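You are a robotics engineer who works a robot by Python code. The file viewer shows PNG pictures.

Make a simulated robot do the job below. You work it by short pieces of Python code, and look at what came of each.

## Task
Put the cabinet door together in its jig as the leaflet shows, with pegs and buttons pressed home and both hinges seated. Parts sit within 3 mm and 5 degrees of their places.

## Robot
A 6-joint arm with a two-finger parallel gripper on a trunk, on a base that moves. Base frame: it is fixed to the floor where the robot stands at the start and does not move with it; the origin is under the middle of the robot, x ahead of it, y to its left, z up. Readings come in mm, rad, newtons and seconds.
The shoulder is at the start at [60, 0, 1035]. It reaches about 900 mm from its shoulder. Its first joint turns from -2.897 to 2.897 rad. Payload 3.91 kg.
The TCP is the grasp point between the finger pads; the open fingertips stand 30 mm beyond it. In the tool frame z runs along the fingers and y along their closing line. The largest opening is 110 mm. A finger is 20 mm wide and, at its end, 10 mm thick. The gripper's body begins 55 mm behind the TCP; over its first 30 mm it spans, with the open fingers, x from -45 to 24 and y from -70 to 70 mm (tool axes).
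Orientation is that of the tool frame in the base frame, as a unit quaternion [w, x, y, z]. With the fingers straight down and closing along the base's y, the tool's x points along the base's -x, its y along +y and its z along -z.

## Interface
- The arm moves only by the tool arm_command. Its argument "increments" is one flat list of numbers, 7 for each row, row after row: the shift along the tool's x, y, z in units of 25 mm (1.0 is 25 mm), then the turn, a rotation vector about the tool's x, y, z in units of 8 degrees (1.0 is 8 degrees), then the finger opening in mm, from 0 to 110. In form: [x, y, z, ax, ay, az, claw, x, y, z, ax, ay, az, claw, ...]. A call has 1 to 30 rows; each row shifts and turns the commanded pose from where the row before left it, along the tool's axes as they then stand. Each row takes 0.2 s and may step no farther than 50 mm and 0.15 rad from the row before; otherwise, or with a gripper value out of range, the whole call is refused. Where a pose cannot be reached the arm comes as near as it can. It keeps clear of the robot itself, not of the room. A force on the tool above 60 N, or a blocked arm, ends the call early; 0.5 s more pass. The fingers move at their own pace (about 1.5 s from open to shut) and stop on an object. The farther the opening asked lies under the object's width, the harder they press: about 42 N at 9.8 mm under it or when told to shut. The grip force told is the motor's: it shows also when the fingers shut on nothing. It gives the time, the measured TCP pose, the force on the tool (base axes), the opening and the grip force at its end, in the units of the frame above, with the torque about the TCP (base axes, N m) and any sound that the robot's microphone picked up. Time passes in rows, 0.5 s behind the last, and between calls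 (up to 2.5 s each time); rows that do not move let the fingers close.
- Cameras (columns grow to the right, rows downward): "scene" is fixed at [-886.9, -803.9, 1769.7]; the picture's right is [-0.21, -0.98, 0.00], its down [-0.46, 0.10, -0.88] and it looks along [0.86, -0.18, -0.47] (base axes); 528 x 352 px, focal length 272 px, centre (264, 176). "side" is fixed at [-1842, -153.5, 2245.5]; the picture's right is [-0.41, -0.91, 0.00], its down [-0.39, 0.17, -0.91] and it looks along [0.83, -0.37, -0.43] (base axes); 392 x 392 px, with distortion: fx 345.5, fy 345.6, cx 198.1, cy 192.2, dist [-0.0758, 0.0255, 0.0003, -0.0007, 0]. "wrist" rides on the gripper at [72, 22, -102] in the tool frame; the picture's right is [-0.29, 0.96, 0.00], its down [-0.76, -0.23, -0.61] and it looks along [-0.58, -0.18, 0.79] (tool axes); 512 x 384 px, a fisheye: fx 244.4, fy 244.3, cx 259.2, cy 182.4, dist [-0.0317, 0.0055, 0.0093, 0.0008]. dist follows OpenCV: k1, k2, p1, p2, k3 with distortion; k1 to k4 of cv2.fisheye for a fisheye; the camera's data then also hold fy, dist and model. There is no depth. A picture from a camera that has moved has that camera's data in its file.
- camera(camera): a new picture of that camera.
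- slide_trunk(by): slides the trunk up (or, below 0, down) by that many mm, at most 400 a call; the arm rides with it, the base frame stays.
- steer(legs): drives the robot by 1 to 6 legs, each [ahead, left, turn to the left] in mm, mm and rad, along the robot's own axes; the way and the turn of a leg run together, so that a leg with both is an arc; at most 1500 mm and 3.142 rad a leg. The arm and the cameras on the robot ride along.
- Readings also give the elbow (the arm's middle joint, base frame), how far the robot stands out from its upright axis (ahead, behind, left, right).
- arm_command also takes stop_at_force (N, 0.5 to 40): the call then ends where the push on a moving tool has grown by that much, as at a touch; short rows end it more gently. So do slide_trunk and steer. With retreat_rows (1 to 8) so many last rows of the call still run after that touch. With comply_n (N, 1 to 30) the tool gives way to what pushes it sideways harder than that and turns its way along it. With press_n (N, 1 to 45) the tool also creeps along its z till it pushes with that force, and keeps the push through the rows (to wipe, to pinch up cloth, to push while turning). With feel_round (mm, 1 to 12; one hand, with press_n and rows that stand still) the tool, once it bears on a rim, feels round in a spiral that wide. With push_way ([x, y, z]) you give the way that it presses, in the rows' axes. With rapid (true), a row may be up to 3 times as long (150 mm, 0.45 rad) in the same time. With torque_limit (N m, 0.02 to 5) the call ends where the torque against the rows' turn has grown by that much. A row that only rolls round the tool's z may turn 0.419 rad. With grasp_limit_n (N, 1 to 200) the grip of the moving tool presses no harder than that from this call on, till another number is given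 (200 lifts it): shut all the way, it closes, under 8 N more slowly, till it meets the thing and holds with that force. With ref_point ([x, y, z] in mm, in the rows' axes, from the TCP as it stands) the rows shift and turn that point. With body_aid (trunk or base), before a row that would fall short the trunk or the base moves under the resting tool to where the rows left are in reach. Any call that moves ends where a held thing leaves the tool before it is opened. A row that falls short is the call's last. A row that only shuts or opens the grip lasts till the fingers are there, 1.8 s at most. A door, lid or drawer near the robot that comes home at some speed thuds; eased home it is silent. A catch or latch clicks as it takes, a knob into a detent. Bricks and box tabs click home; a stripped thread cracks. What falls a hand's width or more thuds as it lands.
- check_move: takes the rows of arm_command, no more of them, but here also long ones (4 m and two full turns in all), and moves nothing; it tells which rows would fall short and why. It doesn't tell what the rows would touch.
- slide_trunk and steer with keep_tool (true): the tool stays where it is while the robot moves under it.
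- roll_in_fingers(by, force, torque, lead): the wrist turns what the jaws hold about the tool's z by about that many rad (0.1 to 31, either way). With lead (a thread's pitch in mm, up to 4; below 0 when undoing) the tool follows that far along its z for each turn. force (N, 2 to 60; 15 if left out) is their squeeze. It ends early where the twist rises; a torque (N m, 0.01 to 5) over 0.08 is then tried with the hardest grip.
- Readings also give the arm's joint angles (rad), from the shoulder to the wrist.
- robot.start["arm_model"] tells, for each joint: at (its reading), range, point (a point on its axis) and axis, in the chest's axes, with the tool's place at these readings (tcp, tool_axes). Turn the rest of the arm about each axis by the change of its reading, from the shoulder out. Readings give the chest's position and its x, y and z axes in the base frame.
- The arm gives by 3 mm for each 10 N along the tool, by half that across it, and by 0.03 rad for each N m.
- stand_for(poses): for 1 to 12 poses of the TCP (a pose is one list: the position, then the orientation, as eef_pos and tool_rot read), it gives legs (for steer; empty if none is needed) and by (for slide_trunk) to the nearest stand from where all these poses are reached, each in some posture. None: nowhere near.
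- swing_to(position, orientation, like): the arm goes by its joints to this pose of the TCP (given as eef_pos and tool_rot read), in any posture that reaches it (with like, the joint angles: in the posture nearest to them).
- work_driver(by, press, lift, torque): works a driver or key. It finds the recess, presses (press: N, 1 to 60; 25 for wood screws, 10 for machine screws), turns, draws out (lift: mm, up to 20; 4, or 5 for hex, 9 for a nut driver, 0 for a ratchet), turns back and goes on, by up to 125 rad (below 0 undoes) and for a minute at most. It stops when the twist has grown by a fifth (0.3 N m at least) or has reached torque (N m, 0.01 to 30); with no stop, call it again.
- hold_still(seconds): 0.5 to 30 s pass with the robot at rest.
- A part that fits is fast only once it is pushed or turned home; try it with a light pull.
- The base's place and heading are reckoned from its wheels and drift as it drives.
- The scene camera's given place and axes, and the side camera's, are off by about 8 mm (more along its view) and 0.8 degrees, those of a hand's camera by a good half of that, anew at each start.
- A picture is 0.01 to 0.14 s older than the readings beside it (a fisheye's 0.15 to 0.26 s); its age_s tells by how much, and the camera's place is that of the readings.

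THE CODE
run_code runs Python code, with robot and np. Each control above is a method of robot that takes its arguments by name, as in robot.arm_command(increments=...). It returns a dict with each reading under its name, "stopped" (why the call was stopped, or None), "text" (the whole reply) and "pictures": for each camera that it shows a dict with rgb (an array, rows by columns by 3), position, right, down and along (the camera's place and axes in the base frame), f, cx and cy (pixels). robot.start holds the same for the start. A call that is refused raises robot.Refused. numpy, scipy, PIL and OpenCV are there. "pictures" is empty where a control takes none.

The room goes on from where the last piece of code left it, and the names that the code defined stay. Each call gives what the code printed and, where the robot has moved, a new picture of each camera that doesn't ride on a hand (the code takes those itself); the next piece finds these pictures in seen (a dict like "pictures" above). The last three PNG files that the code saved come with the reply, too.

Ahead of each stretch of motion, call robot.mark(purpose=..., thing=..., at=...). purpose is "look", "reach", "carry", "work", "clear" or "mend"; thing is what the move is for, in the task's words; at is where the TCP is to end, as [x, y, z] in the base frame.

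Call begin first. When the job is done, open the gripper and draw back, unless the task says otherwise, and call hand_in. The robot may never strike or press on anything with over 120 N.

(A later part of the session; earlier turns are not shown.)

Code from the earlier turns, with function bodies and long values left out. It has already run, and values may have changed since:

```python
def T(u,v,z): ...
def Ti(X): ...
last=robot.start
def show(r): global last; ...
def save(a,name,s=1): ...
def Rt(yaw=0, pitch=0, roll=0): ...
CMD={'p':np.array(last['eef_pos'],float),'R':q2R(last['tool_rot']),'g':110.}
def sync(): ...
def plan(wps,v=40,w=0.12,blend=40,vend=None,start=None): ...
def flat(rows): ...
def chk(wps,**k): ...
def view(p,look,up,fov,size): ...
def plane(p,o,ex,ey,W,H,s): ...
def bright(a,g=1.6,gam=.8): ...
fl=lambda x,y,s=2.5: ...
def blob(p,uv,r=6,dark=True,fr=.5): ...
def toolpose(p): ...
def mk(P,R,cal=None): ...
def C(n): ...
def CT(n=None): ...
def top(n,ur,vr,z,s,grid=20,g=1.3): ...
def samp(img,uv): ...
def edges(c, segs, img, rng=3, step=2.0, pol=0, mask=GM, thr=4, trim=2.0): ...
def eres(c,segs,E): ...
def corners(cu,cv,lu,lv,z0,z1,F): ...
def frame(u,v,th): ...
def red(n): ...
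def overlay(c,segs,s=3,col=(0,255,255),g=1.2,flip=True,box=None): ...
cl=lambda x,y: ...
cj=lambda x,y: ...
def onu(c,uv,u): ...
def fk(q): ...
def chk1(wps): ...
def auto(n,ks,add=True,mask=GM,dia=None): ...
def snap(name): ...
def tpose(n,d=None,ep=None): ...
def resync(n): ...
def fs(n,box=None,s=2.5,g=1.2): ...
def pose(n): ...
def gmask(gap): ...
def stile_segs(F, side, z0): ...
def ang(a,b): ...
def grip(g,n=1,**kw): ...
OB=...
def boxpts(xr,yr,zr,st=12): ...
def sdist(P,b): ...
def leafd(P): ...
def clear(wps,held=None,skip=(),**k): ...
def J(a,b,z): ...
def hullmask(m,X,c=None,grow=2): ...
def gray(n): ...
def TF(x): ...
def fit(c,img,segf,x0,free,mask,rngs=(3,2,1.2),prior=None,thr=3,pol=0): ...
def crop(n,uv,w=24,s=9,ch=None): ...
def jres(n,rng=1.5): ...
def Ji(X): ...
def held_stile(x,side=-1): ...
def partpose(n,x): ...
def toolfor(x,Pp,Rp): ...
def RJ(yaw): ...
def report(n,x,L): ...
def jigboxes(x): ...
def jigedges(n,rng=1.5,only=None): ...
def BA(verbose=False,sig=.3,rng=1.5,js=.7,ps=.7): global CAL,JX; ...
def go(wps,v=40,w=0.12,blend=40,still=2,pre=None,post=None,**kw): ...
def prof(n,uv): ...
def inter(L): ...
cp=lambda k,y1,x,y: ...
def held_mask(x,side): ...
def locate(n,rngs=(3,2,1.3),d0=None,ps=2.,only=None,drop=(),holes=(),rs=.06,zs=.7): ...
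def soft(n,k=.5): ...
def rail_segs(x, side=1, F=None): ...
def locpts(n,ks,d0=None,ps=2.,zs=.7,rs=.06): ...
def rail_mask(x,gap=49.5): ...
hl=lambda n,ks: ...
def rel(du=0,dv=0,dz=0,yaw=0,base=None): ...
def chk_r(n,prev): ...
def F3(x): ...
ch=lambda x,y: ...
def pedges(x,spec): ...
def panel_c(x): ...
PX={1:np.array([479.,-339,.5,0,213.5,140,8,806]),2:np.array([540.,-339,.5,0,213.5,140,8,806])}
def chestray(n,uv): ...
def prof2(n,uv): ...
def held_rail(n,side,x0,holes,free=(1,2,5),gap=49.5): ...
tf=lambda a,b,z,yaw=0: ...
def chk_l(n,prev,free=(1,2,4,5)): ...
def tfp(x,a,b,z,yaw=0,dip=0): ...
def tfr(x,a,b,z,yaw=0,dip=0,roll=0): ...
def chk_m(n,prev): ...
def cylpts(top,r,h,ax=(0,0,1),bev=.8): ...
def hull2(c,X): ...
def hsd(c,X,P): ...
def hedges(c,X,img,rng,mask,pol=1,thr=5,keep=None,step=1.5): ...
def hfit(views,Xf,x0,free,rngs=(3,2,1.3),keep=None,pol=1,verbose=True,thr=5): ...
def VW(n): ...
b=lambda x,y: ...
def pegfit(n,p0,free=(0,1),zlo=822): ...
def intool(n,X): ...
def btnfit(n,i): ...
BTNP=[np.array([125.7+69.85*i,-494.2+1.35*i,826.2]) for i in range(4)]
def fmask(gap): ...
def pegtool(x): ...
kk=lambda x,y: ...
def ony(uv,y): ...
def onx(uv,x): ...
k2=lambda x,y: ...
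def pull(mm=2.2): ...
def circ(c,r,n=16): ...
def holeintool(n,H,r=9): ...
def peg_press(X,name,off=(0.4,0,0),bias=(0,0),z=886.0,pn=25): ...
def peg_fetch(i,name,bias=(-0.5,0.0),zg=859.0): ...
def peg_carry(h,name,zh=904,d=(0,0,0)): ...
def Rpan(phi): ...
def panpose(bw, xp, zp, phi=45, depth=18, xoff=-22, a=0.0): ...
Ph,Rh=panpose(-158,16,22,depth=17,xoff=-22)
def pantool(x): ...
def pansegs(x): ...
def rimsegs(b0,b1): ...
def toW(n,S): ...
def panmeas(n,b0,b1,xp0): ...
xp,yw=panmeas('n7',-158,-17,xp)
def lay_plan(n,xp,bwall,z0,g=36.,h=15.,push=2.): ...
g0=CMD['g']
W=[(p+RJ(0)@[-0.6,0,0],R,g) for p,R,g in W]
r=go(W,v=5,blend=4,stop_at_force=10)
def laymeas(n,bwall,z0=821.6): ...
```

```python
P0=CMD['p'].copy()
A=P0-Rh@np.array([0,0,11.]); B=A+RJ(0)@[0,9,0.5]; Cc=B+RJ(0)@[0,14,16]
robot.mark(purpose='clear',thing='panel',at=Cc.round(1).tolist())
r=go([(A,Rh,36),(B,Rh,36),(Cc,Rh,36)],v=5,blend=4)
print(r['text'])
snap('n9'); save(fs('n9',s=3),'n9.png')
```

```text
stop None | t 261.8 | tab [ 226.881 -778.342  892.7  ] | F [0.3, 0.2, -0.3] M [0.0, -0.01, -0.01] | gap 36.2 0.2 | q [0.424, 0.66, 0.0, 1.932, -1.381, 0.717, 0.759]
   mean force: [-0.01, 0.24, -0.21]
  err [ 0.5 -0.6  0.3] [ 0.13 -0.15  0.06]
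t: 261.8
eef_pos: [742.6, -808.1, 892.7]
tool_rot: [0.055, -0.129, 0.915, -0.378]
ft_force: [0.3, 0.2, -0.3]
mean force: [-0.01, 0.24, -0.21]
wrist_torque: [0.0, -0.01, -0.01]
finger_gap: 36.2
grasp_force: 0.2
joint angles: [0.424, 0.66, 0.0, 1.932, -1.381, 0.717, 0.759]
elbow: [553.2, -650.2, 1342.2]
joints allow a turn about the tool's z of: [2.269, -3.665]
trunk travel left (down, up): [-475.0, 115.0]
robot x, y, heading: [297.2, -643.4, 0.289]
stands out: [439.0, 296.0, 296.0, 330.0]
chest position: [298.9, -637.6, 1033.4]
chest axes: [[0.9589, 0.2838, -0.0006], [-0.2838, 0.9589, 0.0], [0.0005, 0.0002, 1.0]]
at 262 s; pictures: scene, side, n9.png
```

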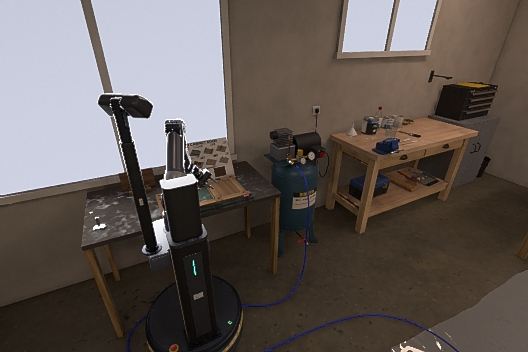

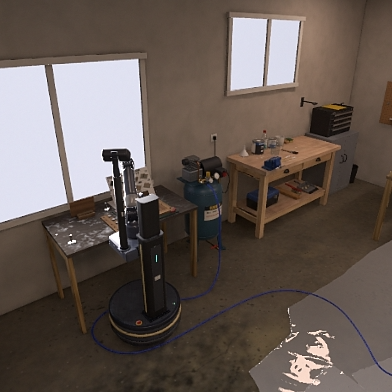

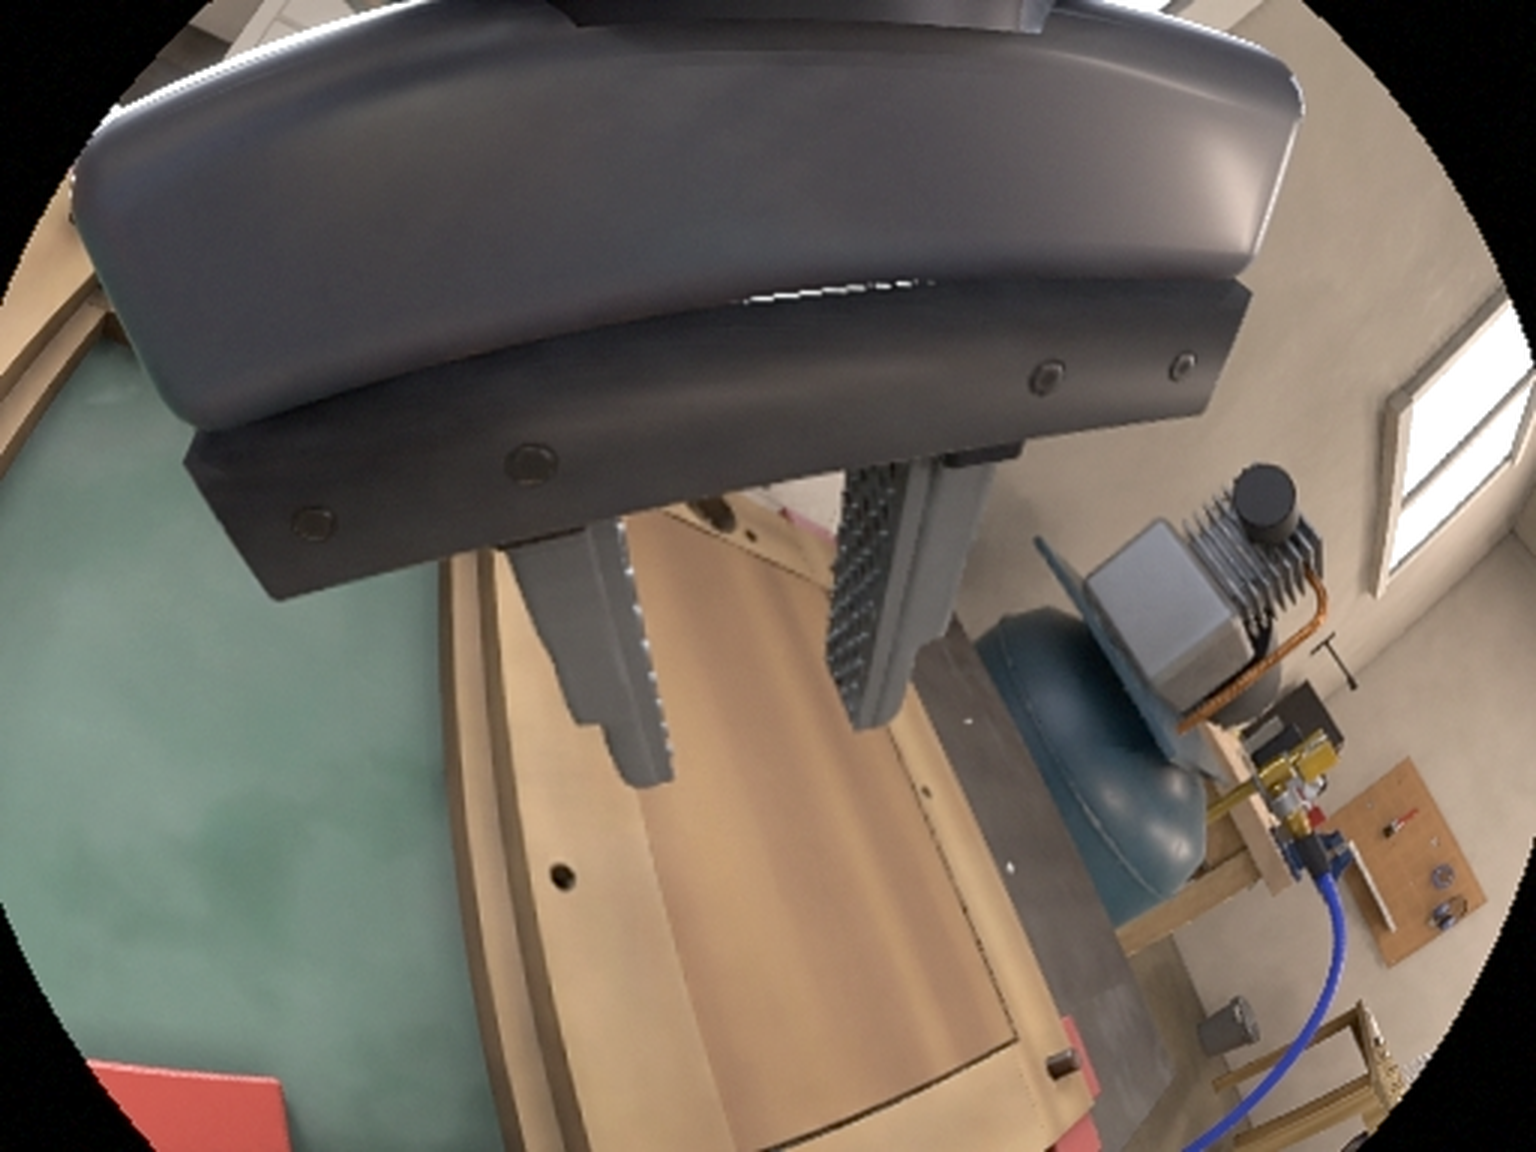

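```python
m=fmask(30)|gmask(30)
for n in('n1','n2'):
    x=fit(C(n),gray(n),lambda y:pedges(y,'tf tb rf'),PX[2],[0,1,2],m,prior=[3,3,1,1,1,1,1,1])
    x=fit(C(n),gray(n),lambda y:pedges(y,'tf tb rf'),PX[1],[0,1,2],m,prior=[3,3,1,1,1,1,1,1])
w=[(CMD['p']+RJ(0)@[15,50,50],Rt(8,0,35),34),(T(420,-480,1012),Rt(62,0,6),30),(T(537,-359,1016),Rt(91.5),28),(T(537,-359,1000),Rt(91.5),28)]
clear(w); chk(w)
```

```text
fit [ 537.55 -336.58    1.01    0.19  214.88  138.85    8.23  808.42] sd [0.07 0.08 0.06] n 127 med 0.09 {0: (51, 0.06), 1: (53, -0.06), 2: (23, 0.05)}
fit [ 477.68 -338.39    0.94    0.02  214.88  138.85    8.23  808.42] sd [0.06 3.   0.03] n 171 med 0.14 {0: (77, 0.13), 1: (94, -0.14)}
fit [ 537.07 -336.37    1.15    0.19  214.88  138.85    8.23  808.42] sd [0.07 0.06 0.07] n 145 med 0.19 {0: (55, -0.18), 1: (58, 0.26), 2: (32, -0.02)}
fit [ 478.31 -338.95    1.01    0.02  214.88  138.85    8.23  808.42] sd [0.06 3.1  0.03] n 163 med 0.09 {0: (82, -0.04), 1: (81, 0.08)}
{('fing', 'panels'): (23, [537.0, -359.0, 1000.0]), ('fing', 'jig'): (10, [227.0, -776.0, 894.0])}
18 every row is in reach
at 262 s; pictures: scene, side
```

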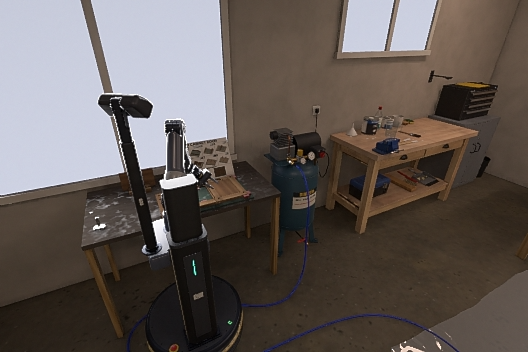

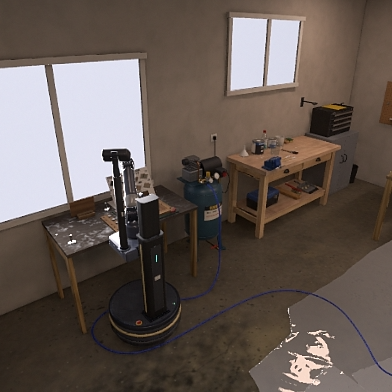

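```python
PX[2]=np.array([537.3,-336.5,1.05,0.19,214.88,138.85,8.23,808.42])
w=[(CMD['p']+RJ(0)@[15,50,50],Rt(8,0,35),34),(T(420,-480,1008),Rt(62,0,6),30),(T(538,-359,1010),Rt(91),28),(T(538,-359,960),Rt(91),26)]
clear(w,blend=30,skip=('jig',)); chk(w,blend=30)
robot.mark(purpose='reach',thing='panel',at=w[-1][0].round(1).tolist())
r=go(w,blend=30)
snap('n10'); print(pose('n10'))
x=fit(C('n10'),gray('n10'),lambda y:pedges(y,'tf tb rf')+[(panel_c(y)(-1,-1,1),panel_c(y)(1,-1,1))],PX[2],[0,1,2],fmask(26)|gmask(26),prior=[3,3,1,1,1,1,1,1])
F=panel_c(x); print([intool('n10',F(0,b,z)).round(1) for b,z in((-1,1),(-1,0),(1,0),(1,1))])
save(overlay(C('n10'),pedges(x,'tf tb lf lb rf rb'),s=2.5),'n10.png')
```

```text
{('fing', 'panels'): (6, [538.0, -359.0, 960.0])}
19 every row is in reach
stop None | t 267.2 | tab [ 539.668 -360.562  960.8  ] | F [-0.1, -0.1, -0.2] M [-0.04, 0.0, -0.02] | gap 25.9 0.1 | q [-0.185, 1.136, 0.0, 0.487, 0.002, 1.515, -1.381]
   mean force: [-0.12, -0.15, -0.18]
  err [ 1.7 -1.6  0.8] [0.07 0.09 0.26]
(array([ 540.74, -361.26,  961.02]), 'yaw', np.float64(91.14), 'zaxis deg', array([0.03, 0.08]))
fit [ 537.29 -337.21    0.97    0.19  214.88  138.85    8.23  808.42] sd [0.03 0.06 0.03] n 158 med 0.09 {0: (61, -0.02), 1: (80, 0.02), 2: (9, -0.22), 3: (8, 0.07)}
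[array([83.4,  2.8, 13.6]), array([ 83.6,   3.4, 152.5]), array([-131.3,    2.7,  152.8]), array([-131.5,    2.2,   13.9])]
at 267 s; pictures: scene, side, n10.png
```

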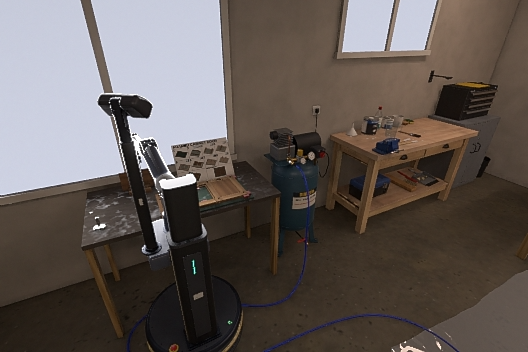

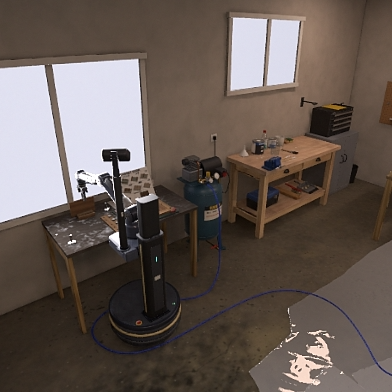

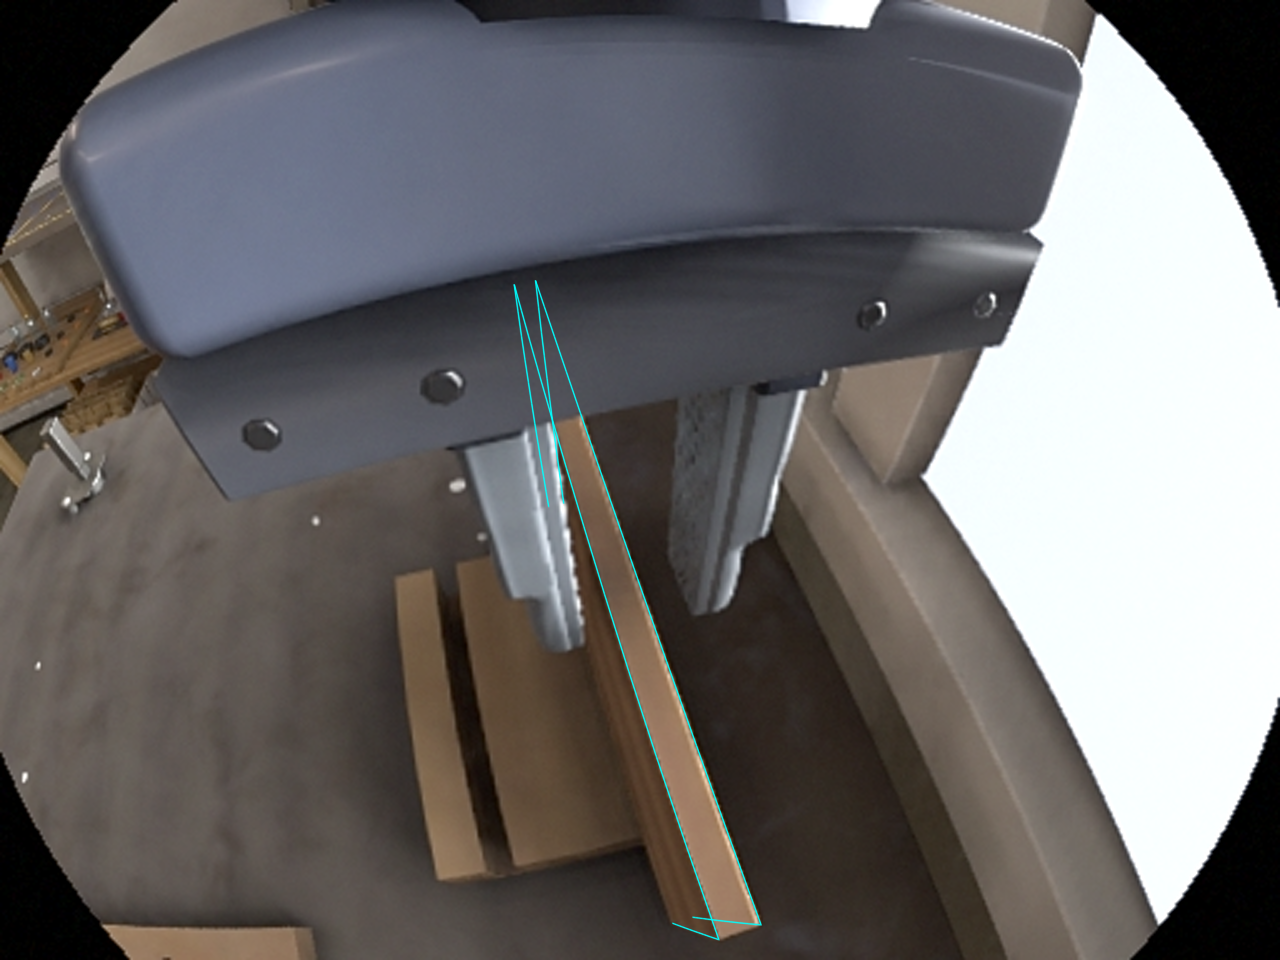

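```python
HP=boxpts((-131.5,83.5),(-4,4),(13,152),8)
OB.pop('panels',None)
Ph,Rh=panpose(17,16,21,depth=17.5,xoff=-24.3,a=1.0)
print(Ti(Ph))
wc=[(T(538,-360,1014),Rt(91),0),(T(400,-375,1030),Rt(78,0,3),0),(T(275,-480,1030),Rt(35,0,22),0),(Ph+RJ(0)@[0,35,35],Rt(5,0,42),0),(Ph,Rh,0)]
g0=CMD['g'];CMD['g']=8
clear([(a,b,8) for a,b,c in wc],held=HP,blend=40); chk(wc,blend=40); 
clear([(a,b,8) for a,b,c in wc[:4]],held=HP,blend=40,skip=('rack','table'));CMD['g']=g0
```

```text
[ 221.197 -646.361  953.555]
{('held', 'rack'): (-15, [538.0, -359.0, 968.0]), ('held', 'jig'): (0, [221.0, -646.0, 954.0]), ('held', 'table'): (12, [538.0, -359.0, 963.0])}
20 every row is in reach
{}
at 267 s; pictures: scene, side
```

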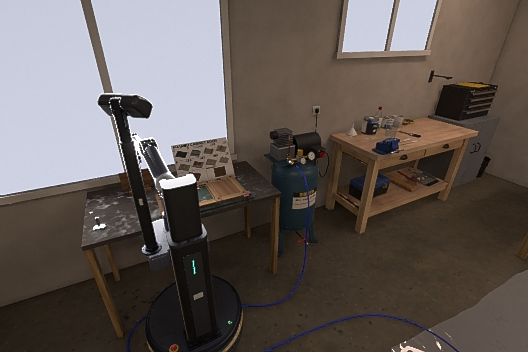

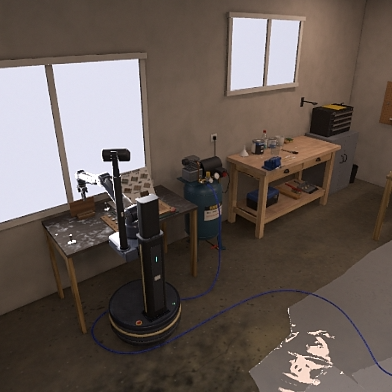

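```python
d=np.array([0,1.2,1.0])
show(robot.arm_command(increments=list(d/25)+[0,0,0,0]+[0,0,0,0,0,0,0])); CMD['p']=CMD['p']+CMD['R']@d; CMD['g']=0.
if 5<last['finger_gap']<9:
    robot.mark(purpose='carry',thing='panel',at=panpose(17,8,0,depth=17.5,xoff=-24.3)[0].round(1).tolist())
    wc[0]=(T(537.7,-360,1015),Rt(91),0)
    r=go(wc,blend=40,v=35,w=.11,still=3)
    snap('n11'); print(Ji(tpose('n11')[0]))
    xp,yw=panmeas('n11',17,158,[83.3,0,12.6,0,0.3,0])
    S=toW('n11',pansegs(xp))+rimsegs(17,158)
    save(overlay(C('n11'),S,s=5,box=(180,0,420,210)),'n11o.png')
    save(fs('n11',box=(205,0,265,30),s=20,g=1.4),'n11z.png')
```

```text
stop None | t 267.7 | tab [ 538.806 -359.917  959.5  ] | F [-0.1, -0.2, -0.2] M [0.0, 0.02, 0.0] | gap 8.7 28.6 | q [-0.185, 1.134, 0.0, 0.496, 0.002, 1.511, -1.381]
stop None | t 273.2 | tab [ 222.471 -646.82   954.8  ] | F [0.2, 0.2, -1.3] M [0.08, 0.06, 0.02] | gap 8.1 42.1 | q [0.037, 0.438, 0.0, 2.012, -1.019, 0.977, 0.695]
   mean force: [-0.1, -0.02, -1.31]
  err [ 1.3 -0.5  1.2] [ 0.13 -0.15  0.06]
[-21.98  137.514 955.035]
fit [83.37 -0.21 12.6  -0.43 -0.09  0.08] sd [0.05 0.06 0.03 0.13 0.06] n 163 med 0.13 {0: (52, 0.08), 1: (42, -1.03), 2: (8, -0.03), 3: (10, 0.02), 4: (51, 0.01)}
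fit [-0.14 -0.04 -0.45 -0.8 ] sd [0.16 0.16 0.08 0.08] n 116 med 0.07 {0: (16, 0.01), 1: (11, 0.01), 2: (45, -0.01), 3: (44, 0.01)}
near pivot [-104.72   33.77  843.93]
far pivot [109.78  33.95 845.06]
near top [-105.32  131.2   943.07]
far top [109.17 131.38 944.2 ]
at 273 s; pictures: scene, side, n11o.png, n11z.png
```

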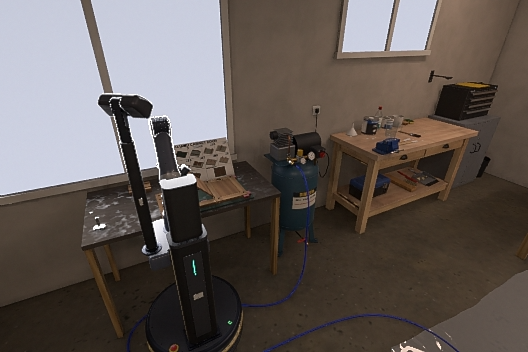

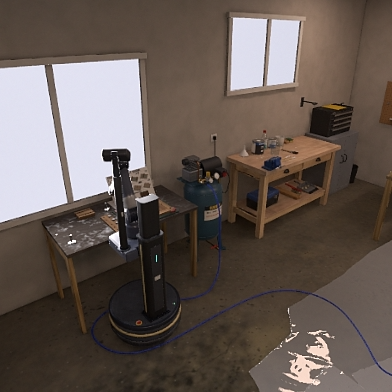

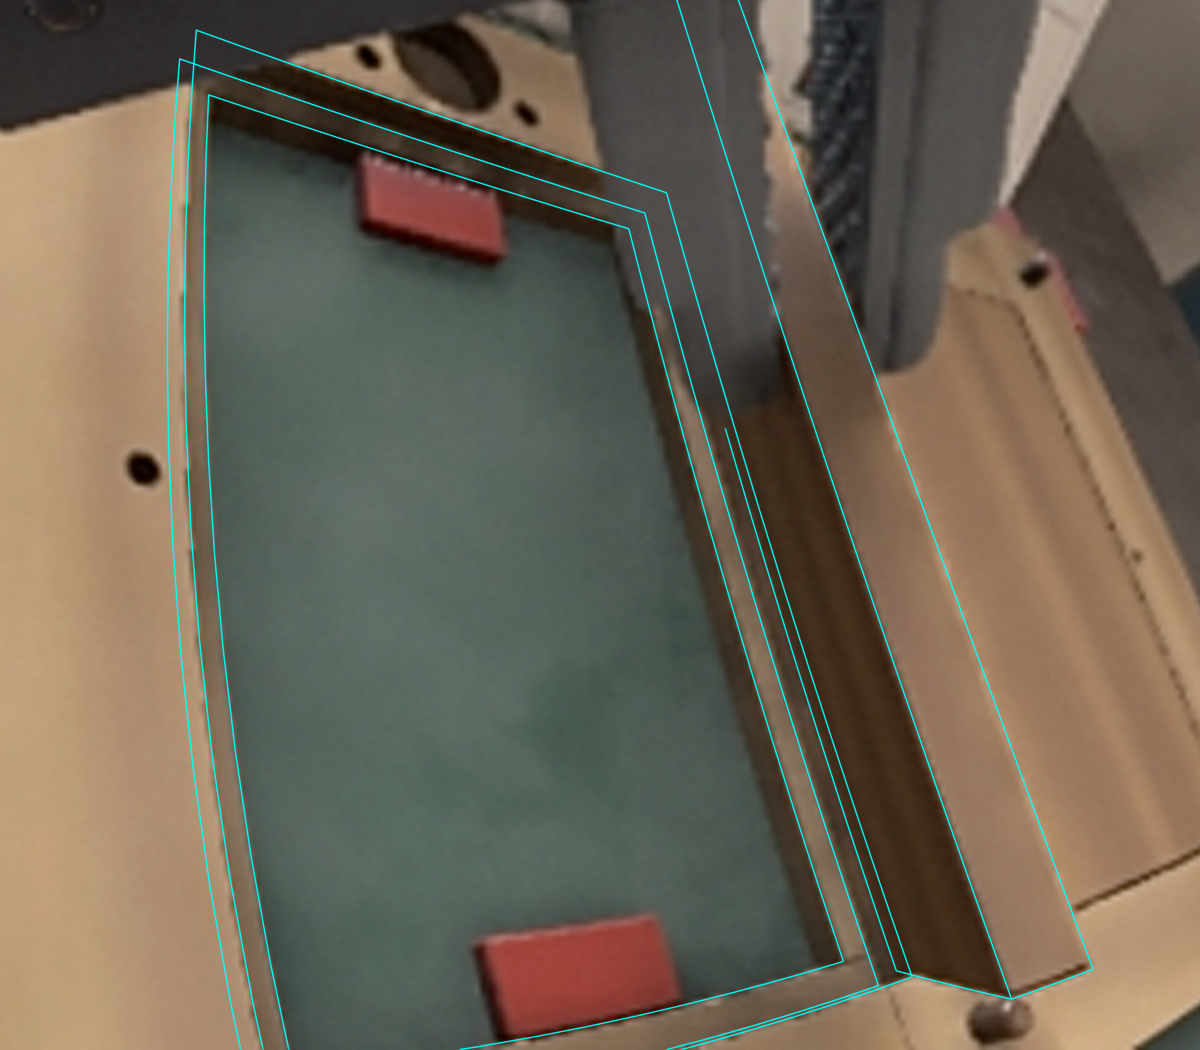

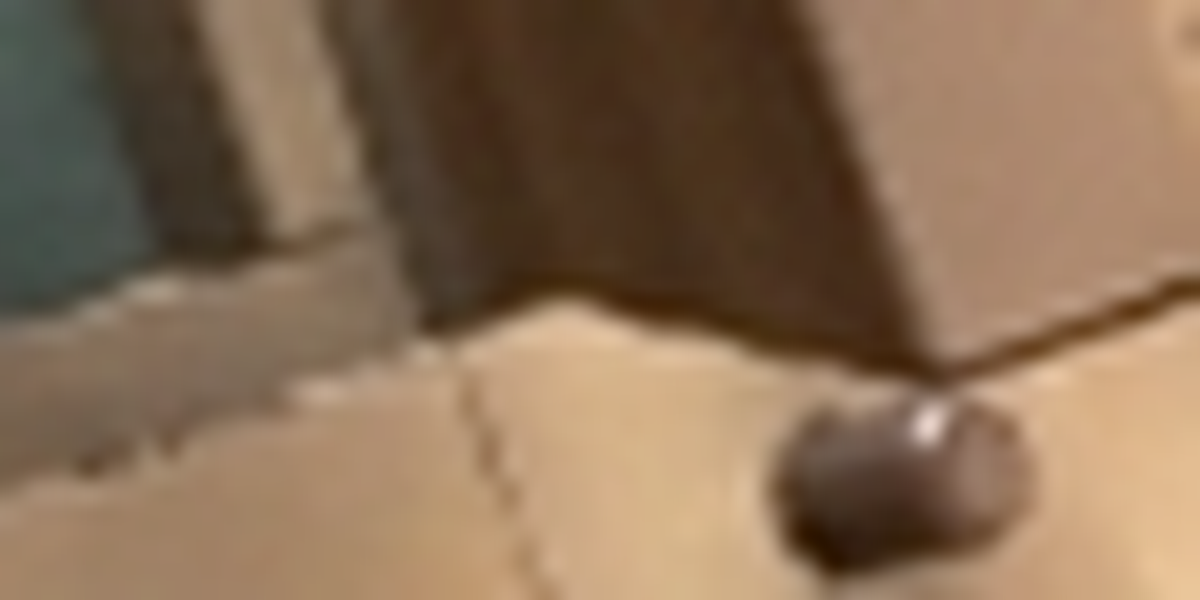

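```python
print(Ji(CMD['p']).round(2),Ji(tpose('n11')[0]).round(2))
Pm=Ji(tpose('n11')[0])
w=[(J(Pm[0]-3.6,Pm[1]-3,Pm[2]-7),Rh,0),(J(Pm[0]-3.6,Pm[1]-9,Pm[2]-23.5),Rh,0)]
r=go(w,v=3.5,blend=3,stop_at_force=3)
snap('n12'); print(Ji(r['eef_pos']).round(2)); xp,yw=panmeas('n12',17,158,xp)
save(fs('n12',box=(205,0,265,30),s=20,g=1.4),'n12z.png')
```

```text
[-23.3  137.3  953.56] [-21.98 137.51 955.03]
stop None | t 275.6 | tab [ 219.918 -654.418  932.5  ] | F [-0.6, -0.6, 0.1] M [-0.05, 0.06, -0.03] | gap 8.1 41.7 | q [0.065, 0.496, 0.0, 2.032, -1.086, 0.929, 0.77]
   mean force: [-0.49, -0.49, -0.2]
  err [0.8 0.8 1. ] [-0.24 -0.1   0.01]
[-24.73 129.27 932.5 ]
fit [83.33 -0.07 12.6  -0.52 -0.11 -0.03] sd [0.09 0.07 0.05 0.13 0.07] n 150 med 0.23 {0: (52, 0.1), 1: (46, -0.88), 2: (5, 1.31), 3: (11, 0.05), 4: (36, 0.03)}
fit [-0.75 -0.82  0.53  2.1 ] sd [0.09 0.13 0.19 0.2 ] n 82 med 0.21 {0: (22, 0.03), 1: (12, -0.03), 2: (29, -0.04), 3: (19, -0.06)}
near pivot [-108.05   25.04  822.13]
far pivot [106.45  25.3  822.64]
near top [-108.41  122.82  920.92]
far top [106.09 123.08 921.44]
at 276 s; pictures: scene, side, n12z.png
```

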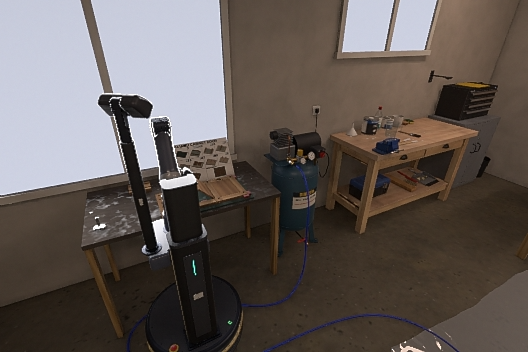

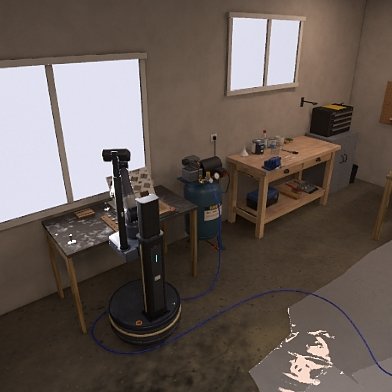

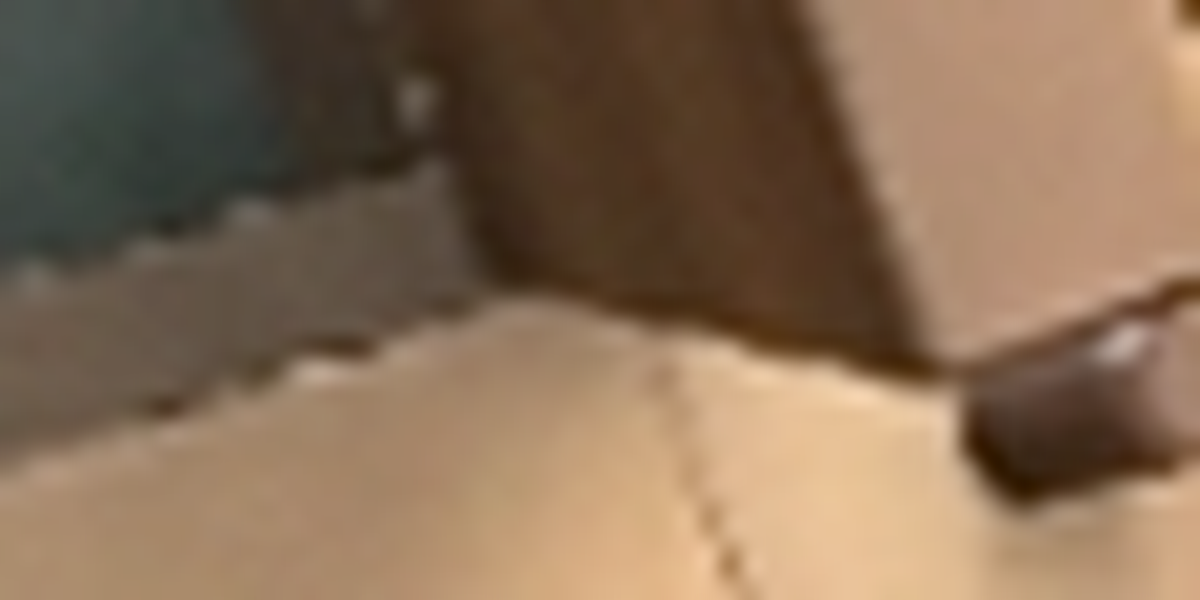

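```python
W=lay_plan('n12',xp,16.6,822.3,push=2.)
W=[(p+RJ(0)@[-0.5,0,0],R,g) for p,R,g in W]
g0=CMD['g'];CMD['g']=36; clear(W,skip=('jig','table')); rr=chk(W); CMD['g']=g0
if 'every row' in rr['text']:
    robot.mark(purpose='carry',thing='panel',at=W[-1][0].round(1).tolist())
    grip(36,1)
    r=go(W,v=5,blend=4,stop_at_force=10)
    print(Ji(r['eef_pos']).round(2))
    snap('n13'); laymeas('n13',16.6,822.3)
```

```text
piv [ -0.8  25.2 822.4] x0 8.6 phi [45.3 39.5 10.4]
{}
4 every row is in reach
stop None | t 276.4 | tab [ 220.483 -655.397  932.1  ] | F [0.1, 0.7, -0.5] M [0.0, -0.03, -0.02] | gap 36.2 0.7 | q [0.065, 0.499, 0.0, 2.03, -1.087, 0.927, 0.77]
stop None | t 280.2 | tab [ 220.289 -635.261  868.6  ] | F [-0.4, 0.0, -0.4] M [0.0, 0.02, -0.01] | gap 36.2 0.1 | q [-0.002, 0.691, 0.0, 2.037, -1.185, 0.873, 1.019]
   mean force: [-0.03, 0.56, -1.29]
  err [ 1.6 -0.5 -0.3] [-0.24 -0.1   0.01]
[-24.   148.41 868.6 ]
fit [ 1.04 10.67 -0.08  2.16] sd [0.6  0.18 0.07 0.04] n 172 med 0.14 {0: (42, 0.01), 1: (80, -0.0), 2: (50, 0.01)}
clearance at rim height 3.48
at 280 s; pictures: scene, side, n13o.png, n13z.png
```

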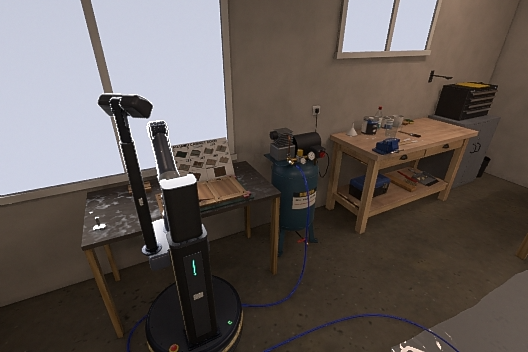

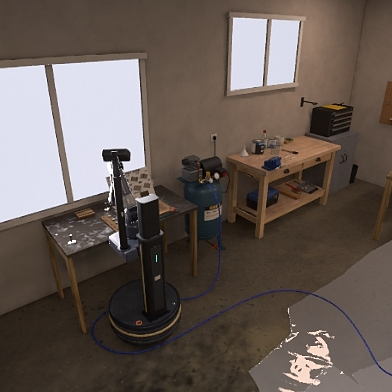

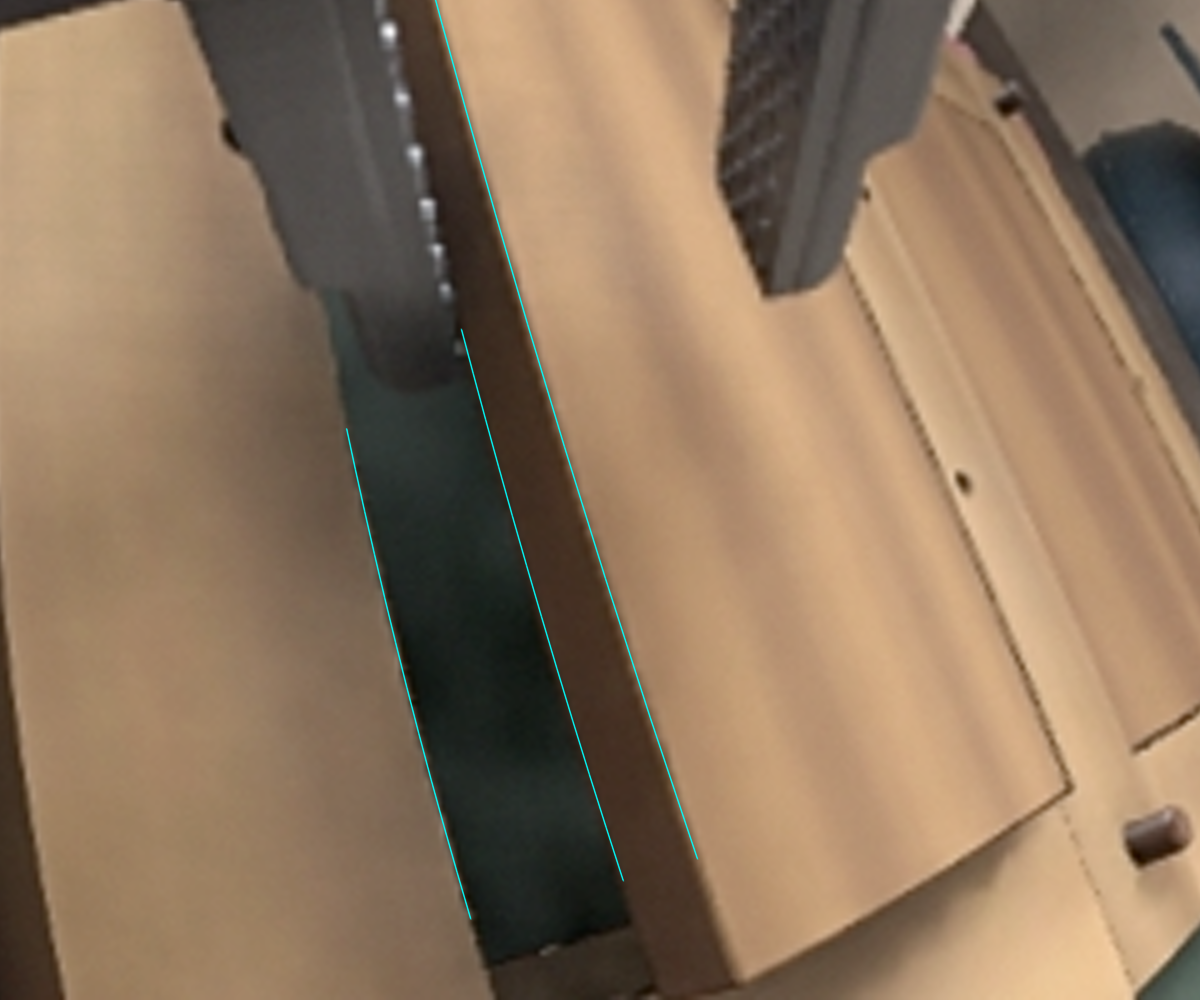

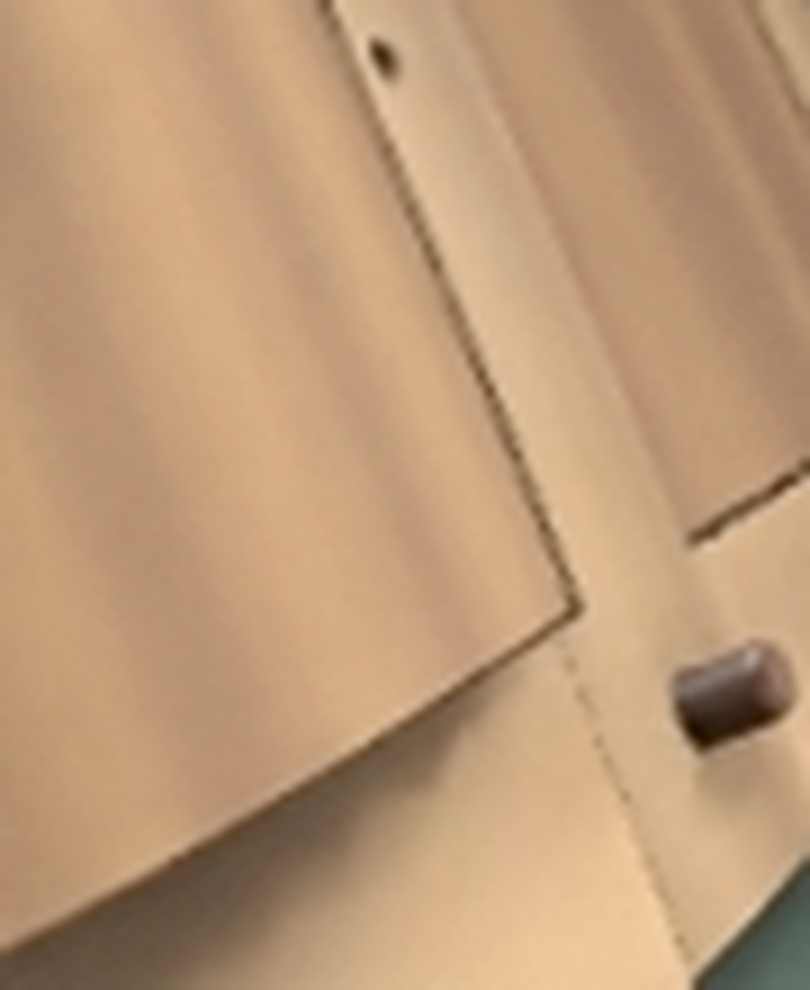

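```python
P0=CMD['p'].copy()
A=P0-Rh@np.array([0,0,11.]); B=A+RJ(0)@[0,9,0.5]; Cc=B+RJ(0)@[0,14,16]
robot.mark(purpose='clear',thing='panel',at=Cc.round(1).tolist())
r=go([(A,Rh,36),(B,Rh,36),(Cc,Rh,36)],v=5,blend=4)
snap('n14'); save(fs('n14',s=3),'n14.png')
```

```text
stop None | t 282.9 | tab [ 219.798 -603.864  893.9  ] | F [-0.8, -0.9, 0.1] M [-0.01, -0.01, -0.02] | gap 36.1 0.1 | q [-0.094, 0.616, 0.0, 2.033, -1.059, 0.942, 0.953]
   mean force: [-0.44, -0.29, -0.02]
  err [1.7 0.1 0.7] [-0.24 -0.1   0.01]
at 283 s; pictures: scene, side, n14.png
```

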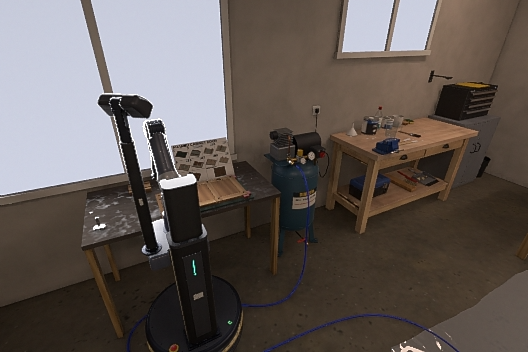

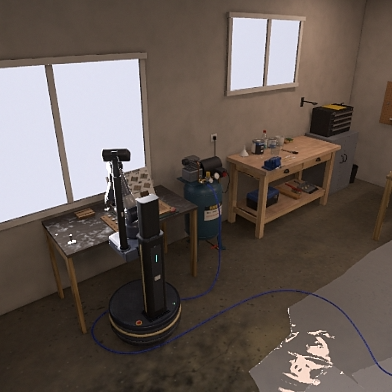

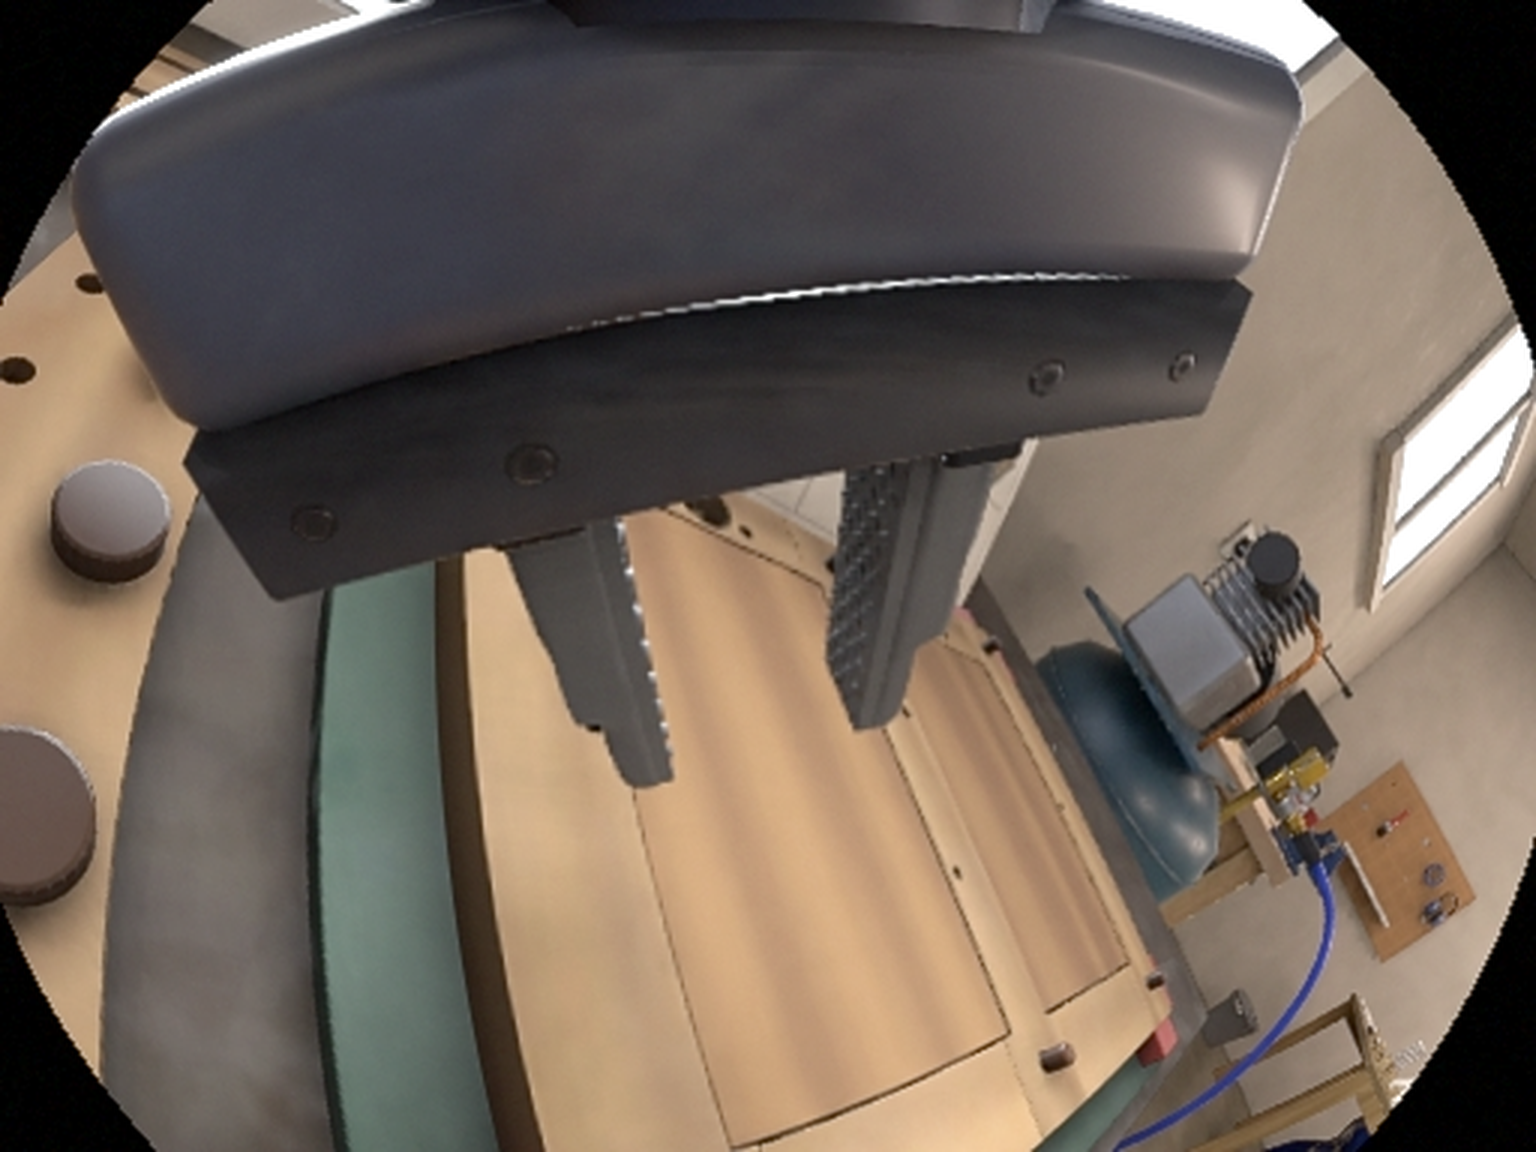

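```python
b=BTNP[1]
w=[(T(b[0]+6,b[1]-30,908),Rt(1,0,10),44),(T(b[0],b[1],895),Rt(1),44),(T(b[0],b[1],868),Rt(1),44)]
clear(w,blend=20); chk(w,blend=20)
robot.mark(purpose='reach',thing='button',at=T(b[0],b[1],850.5).round(1).tolist())
r=go(w,blend=20)
snap('b1'); print(pose('b1')); print(intool('b1',T(*b)))
segs=sum([circ(T(*x),15,24)+circ(T(x[0],x[1],818.2),15,24) for x in BTNP],[])
save(overlay(C('b1'),segs,s=4,box=(130,0,390,230)),'b1.png')
```

```text
{('fing', 'tray'): (11, [196.0, -493.0, 868.0]), ('fing', 'jig'): (9, [218.0, -603.0, 893.0])}
10 every row is in reach
stop None | t 285.5 | tab [ 198.212 -491.24   870.2  ] | F [0.5, -0.1, 0.5] M [0.02, -0.01, 0.0] | gap 43.3 0.1 | q [0.007, 0.468, 0.0, 2.094, 0.002, 0.579, 0.005]
   mean force: [0.15, 0.17, 0.32]
  err [2.7 1.6 2.2] [ 0.    0.   -0.37]
(array([ 198.25, -491.33,  870.26]), 'yaw', np.float64(0.68), 'zaxis deg', array([0.02, 0.06]))
[ 2.735 -1.528 44.057]
at 286 s; pictures: scene, side, b1.png
```

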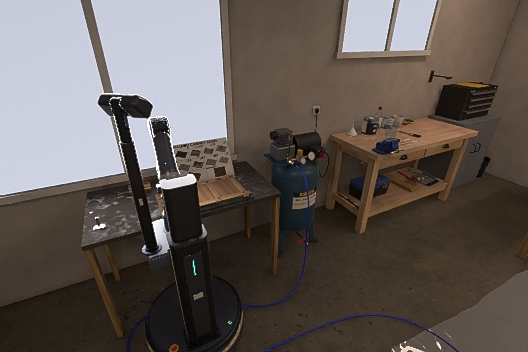

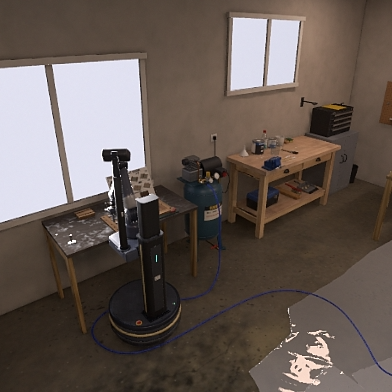

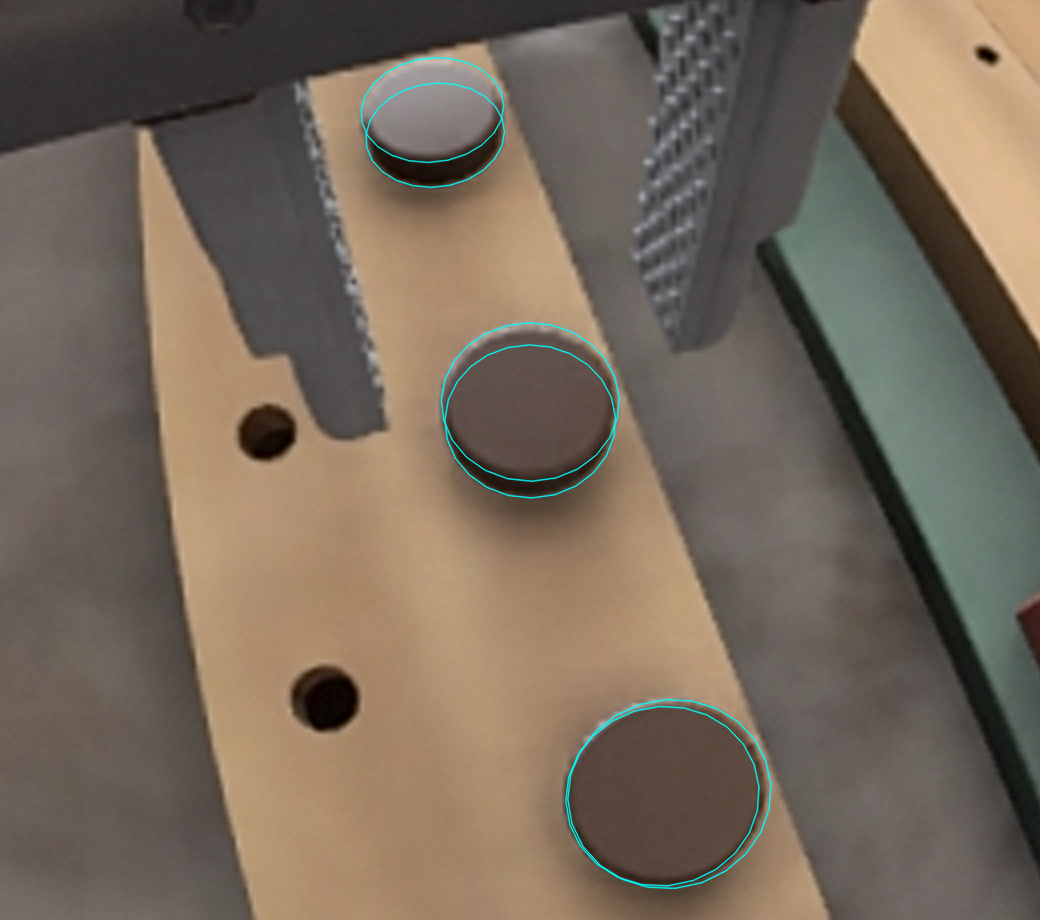

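```python
def btn_intool(n,x0=(0,0,25),free=(0,1),gap=None):
    g=gap or last['finger_gap']; m=fmask(g)|gmask(g)
    return hfit([(CT(n),gray(n),m)],lambda x:cylpts(np.array(x[:3]),x[3],8.2,ax=(0,0,-1)),[*x0,14.8],list(free))
r=go([(T(b[0]-0.8,b[1]-0.5,850.8),Rt(1),40)],v=8,stop_at_force=5)
snap('b2'); print(pose('b2')); e=intool('b2',T(*b)); print(e); btn_intool('b2',e)
save(overlay(C('b2'),segs,s=4,box=(130,0,390,230)),'b2.png')
```

```text
stop None | t 287.1 | tab [ 197.346 -493.699  850.9  ] | F [0.1, 0.1, 1.0] M [0.0, 0.03, -0.03] | gap 40.2 0.0 | q [0.016, 0.529, 0.0, 2.107, 0.0, 0.506, -0.003]
   mean force: [0.28, 0.44, 0.13]
  err [ 2.6 -0.3  0.1] [ 0.    0.   -0.13]
(array([ 197.23, -493.87,  850.56]), 'yaw', np.float64(0.84), 'zaxis deg', array([0.06, 0.01]))
[ 1.692  1.043 24.36 ]
hfit [ 0.75  0.93 24.36 14.8 ] n [101] med 0.26
at 287 s; pictures: scene, side, b2.png
```

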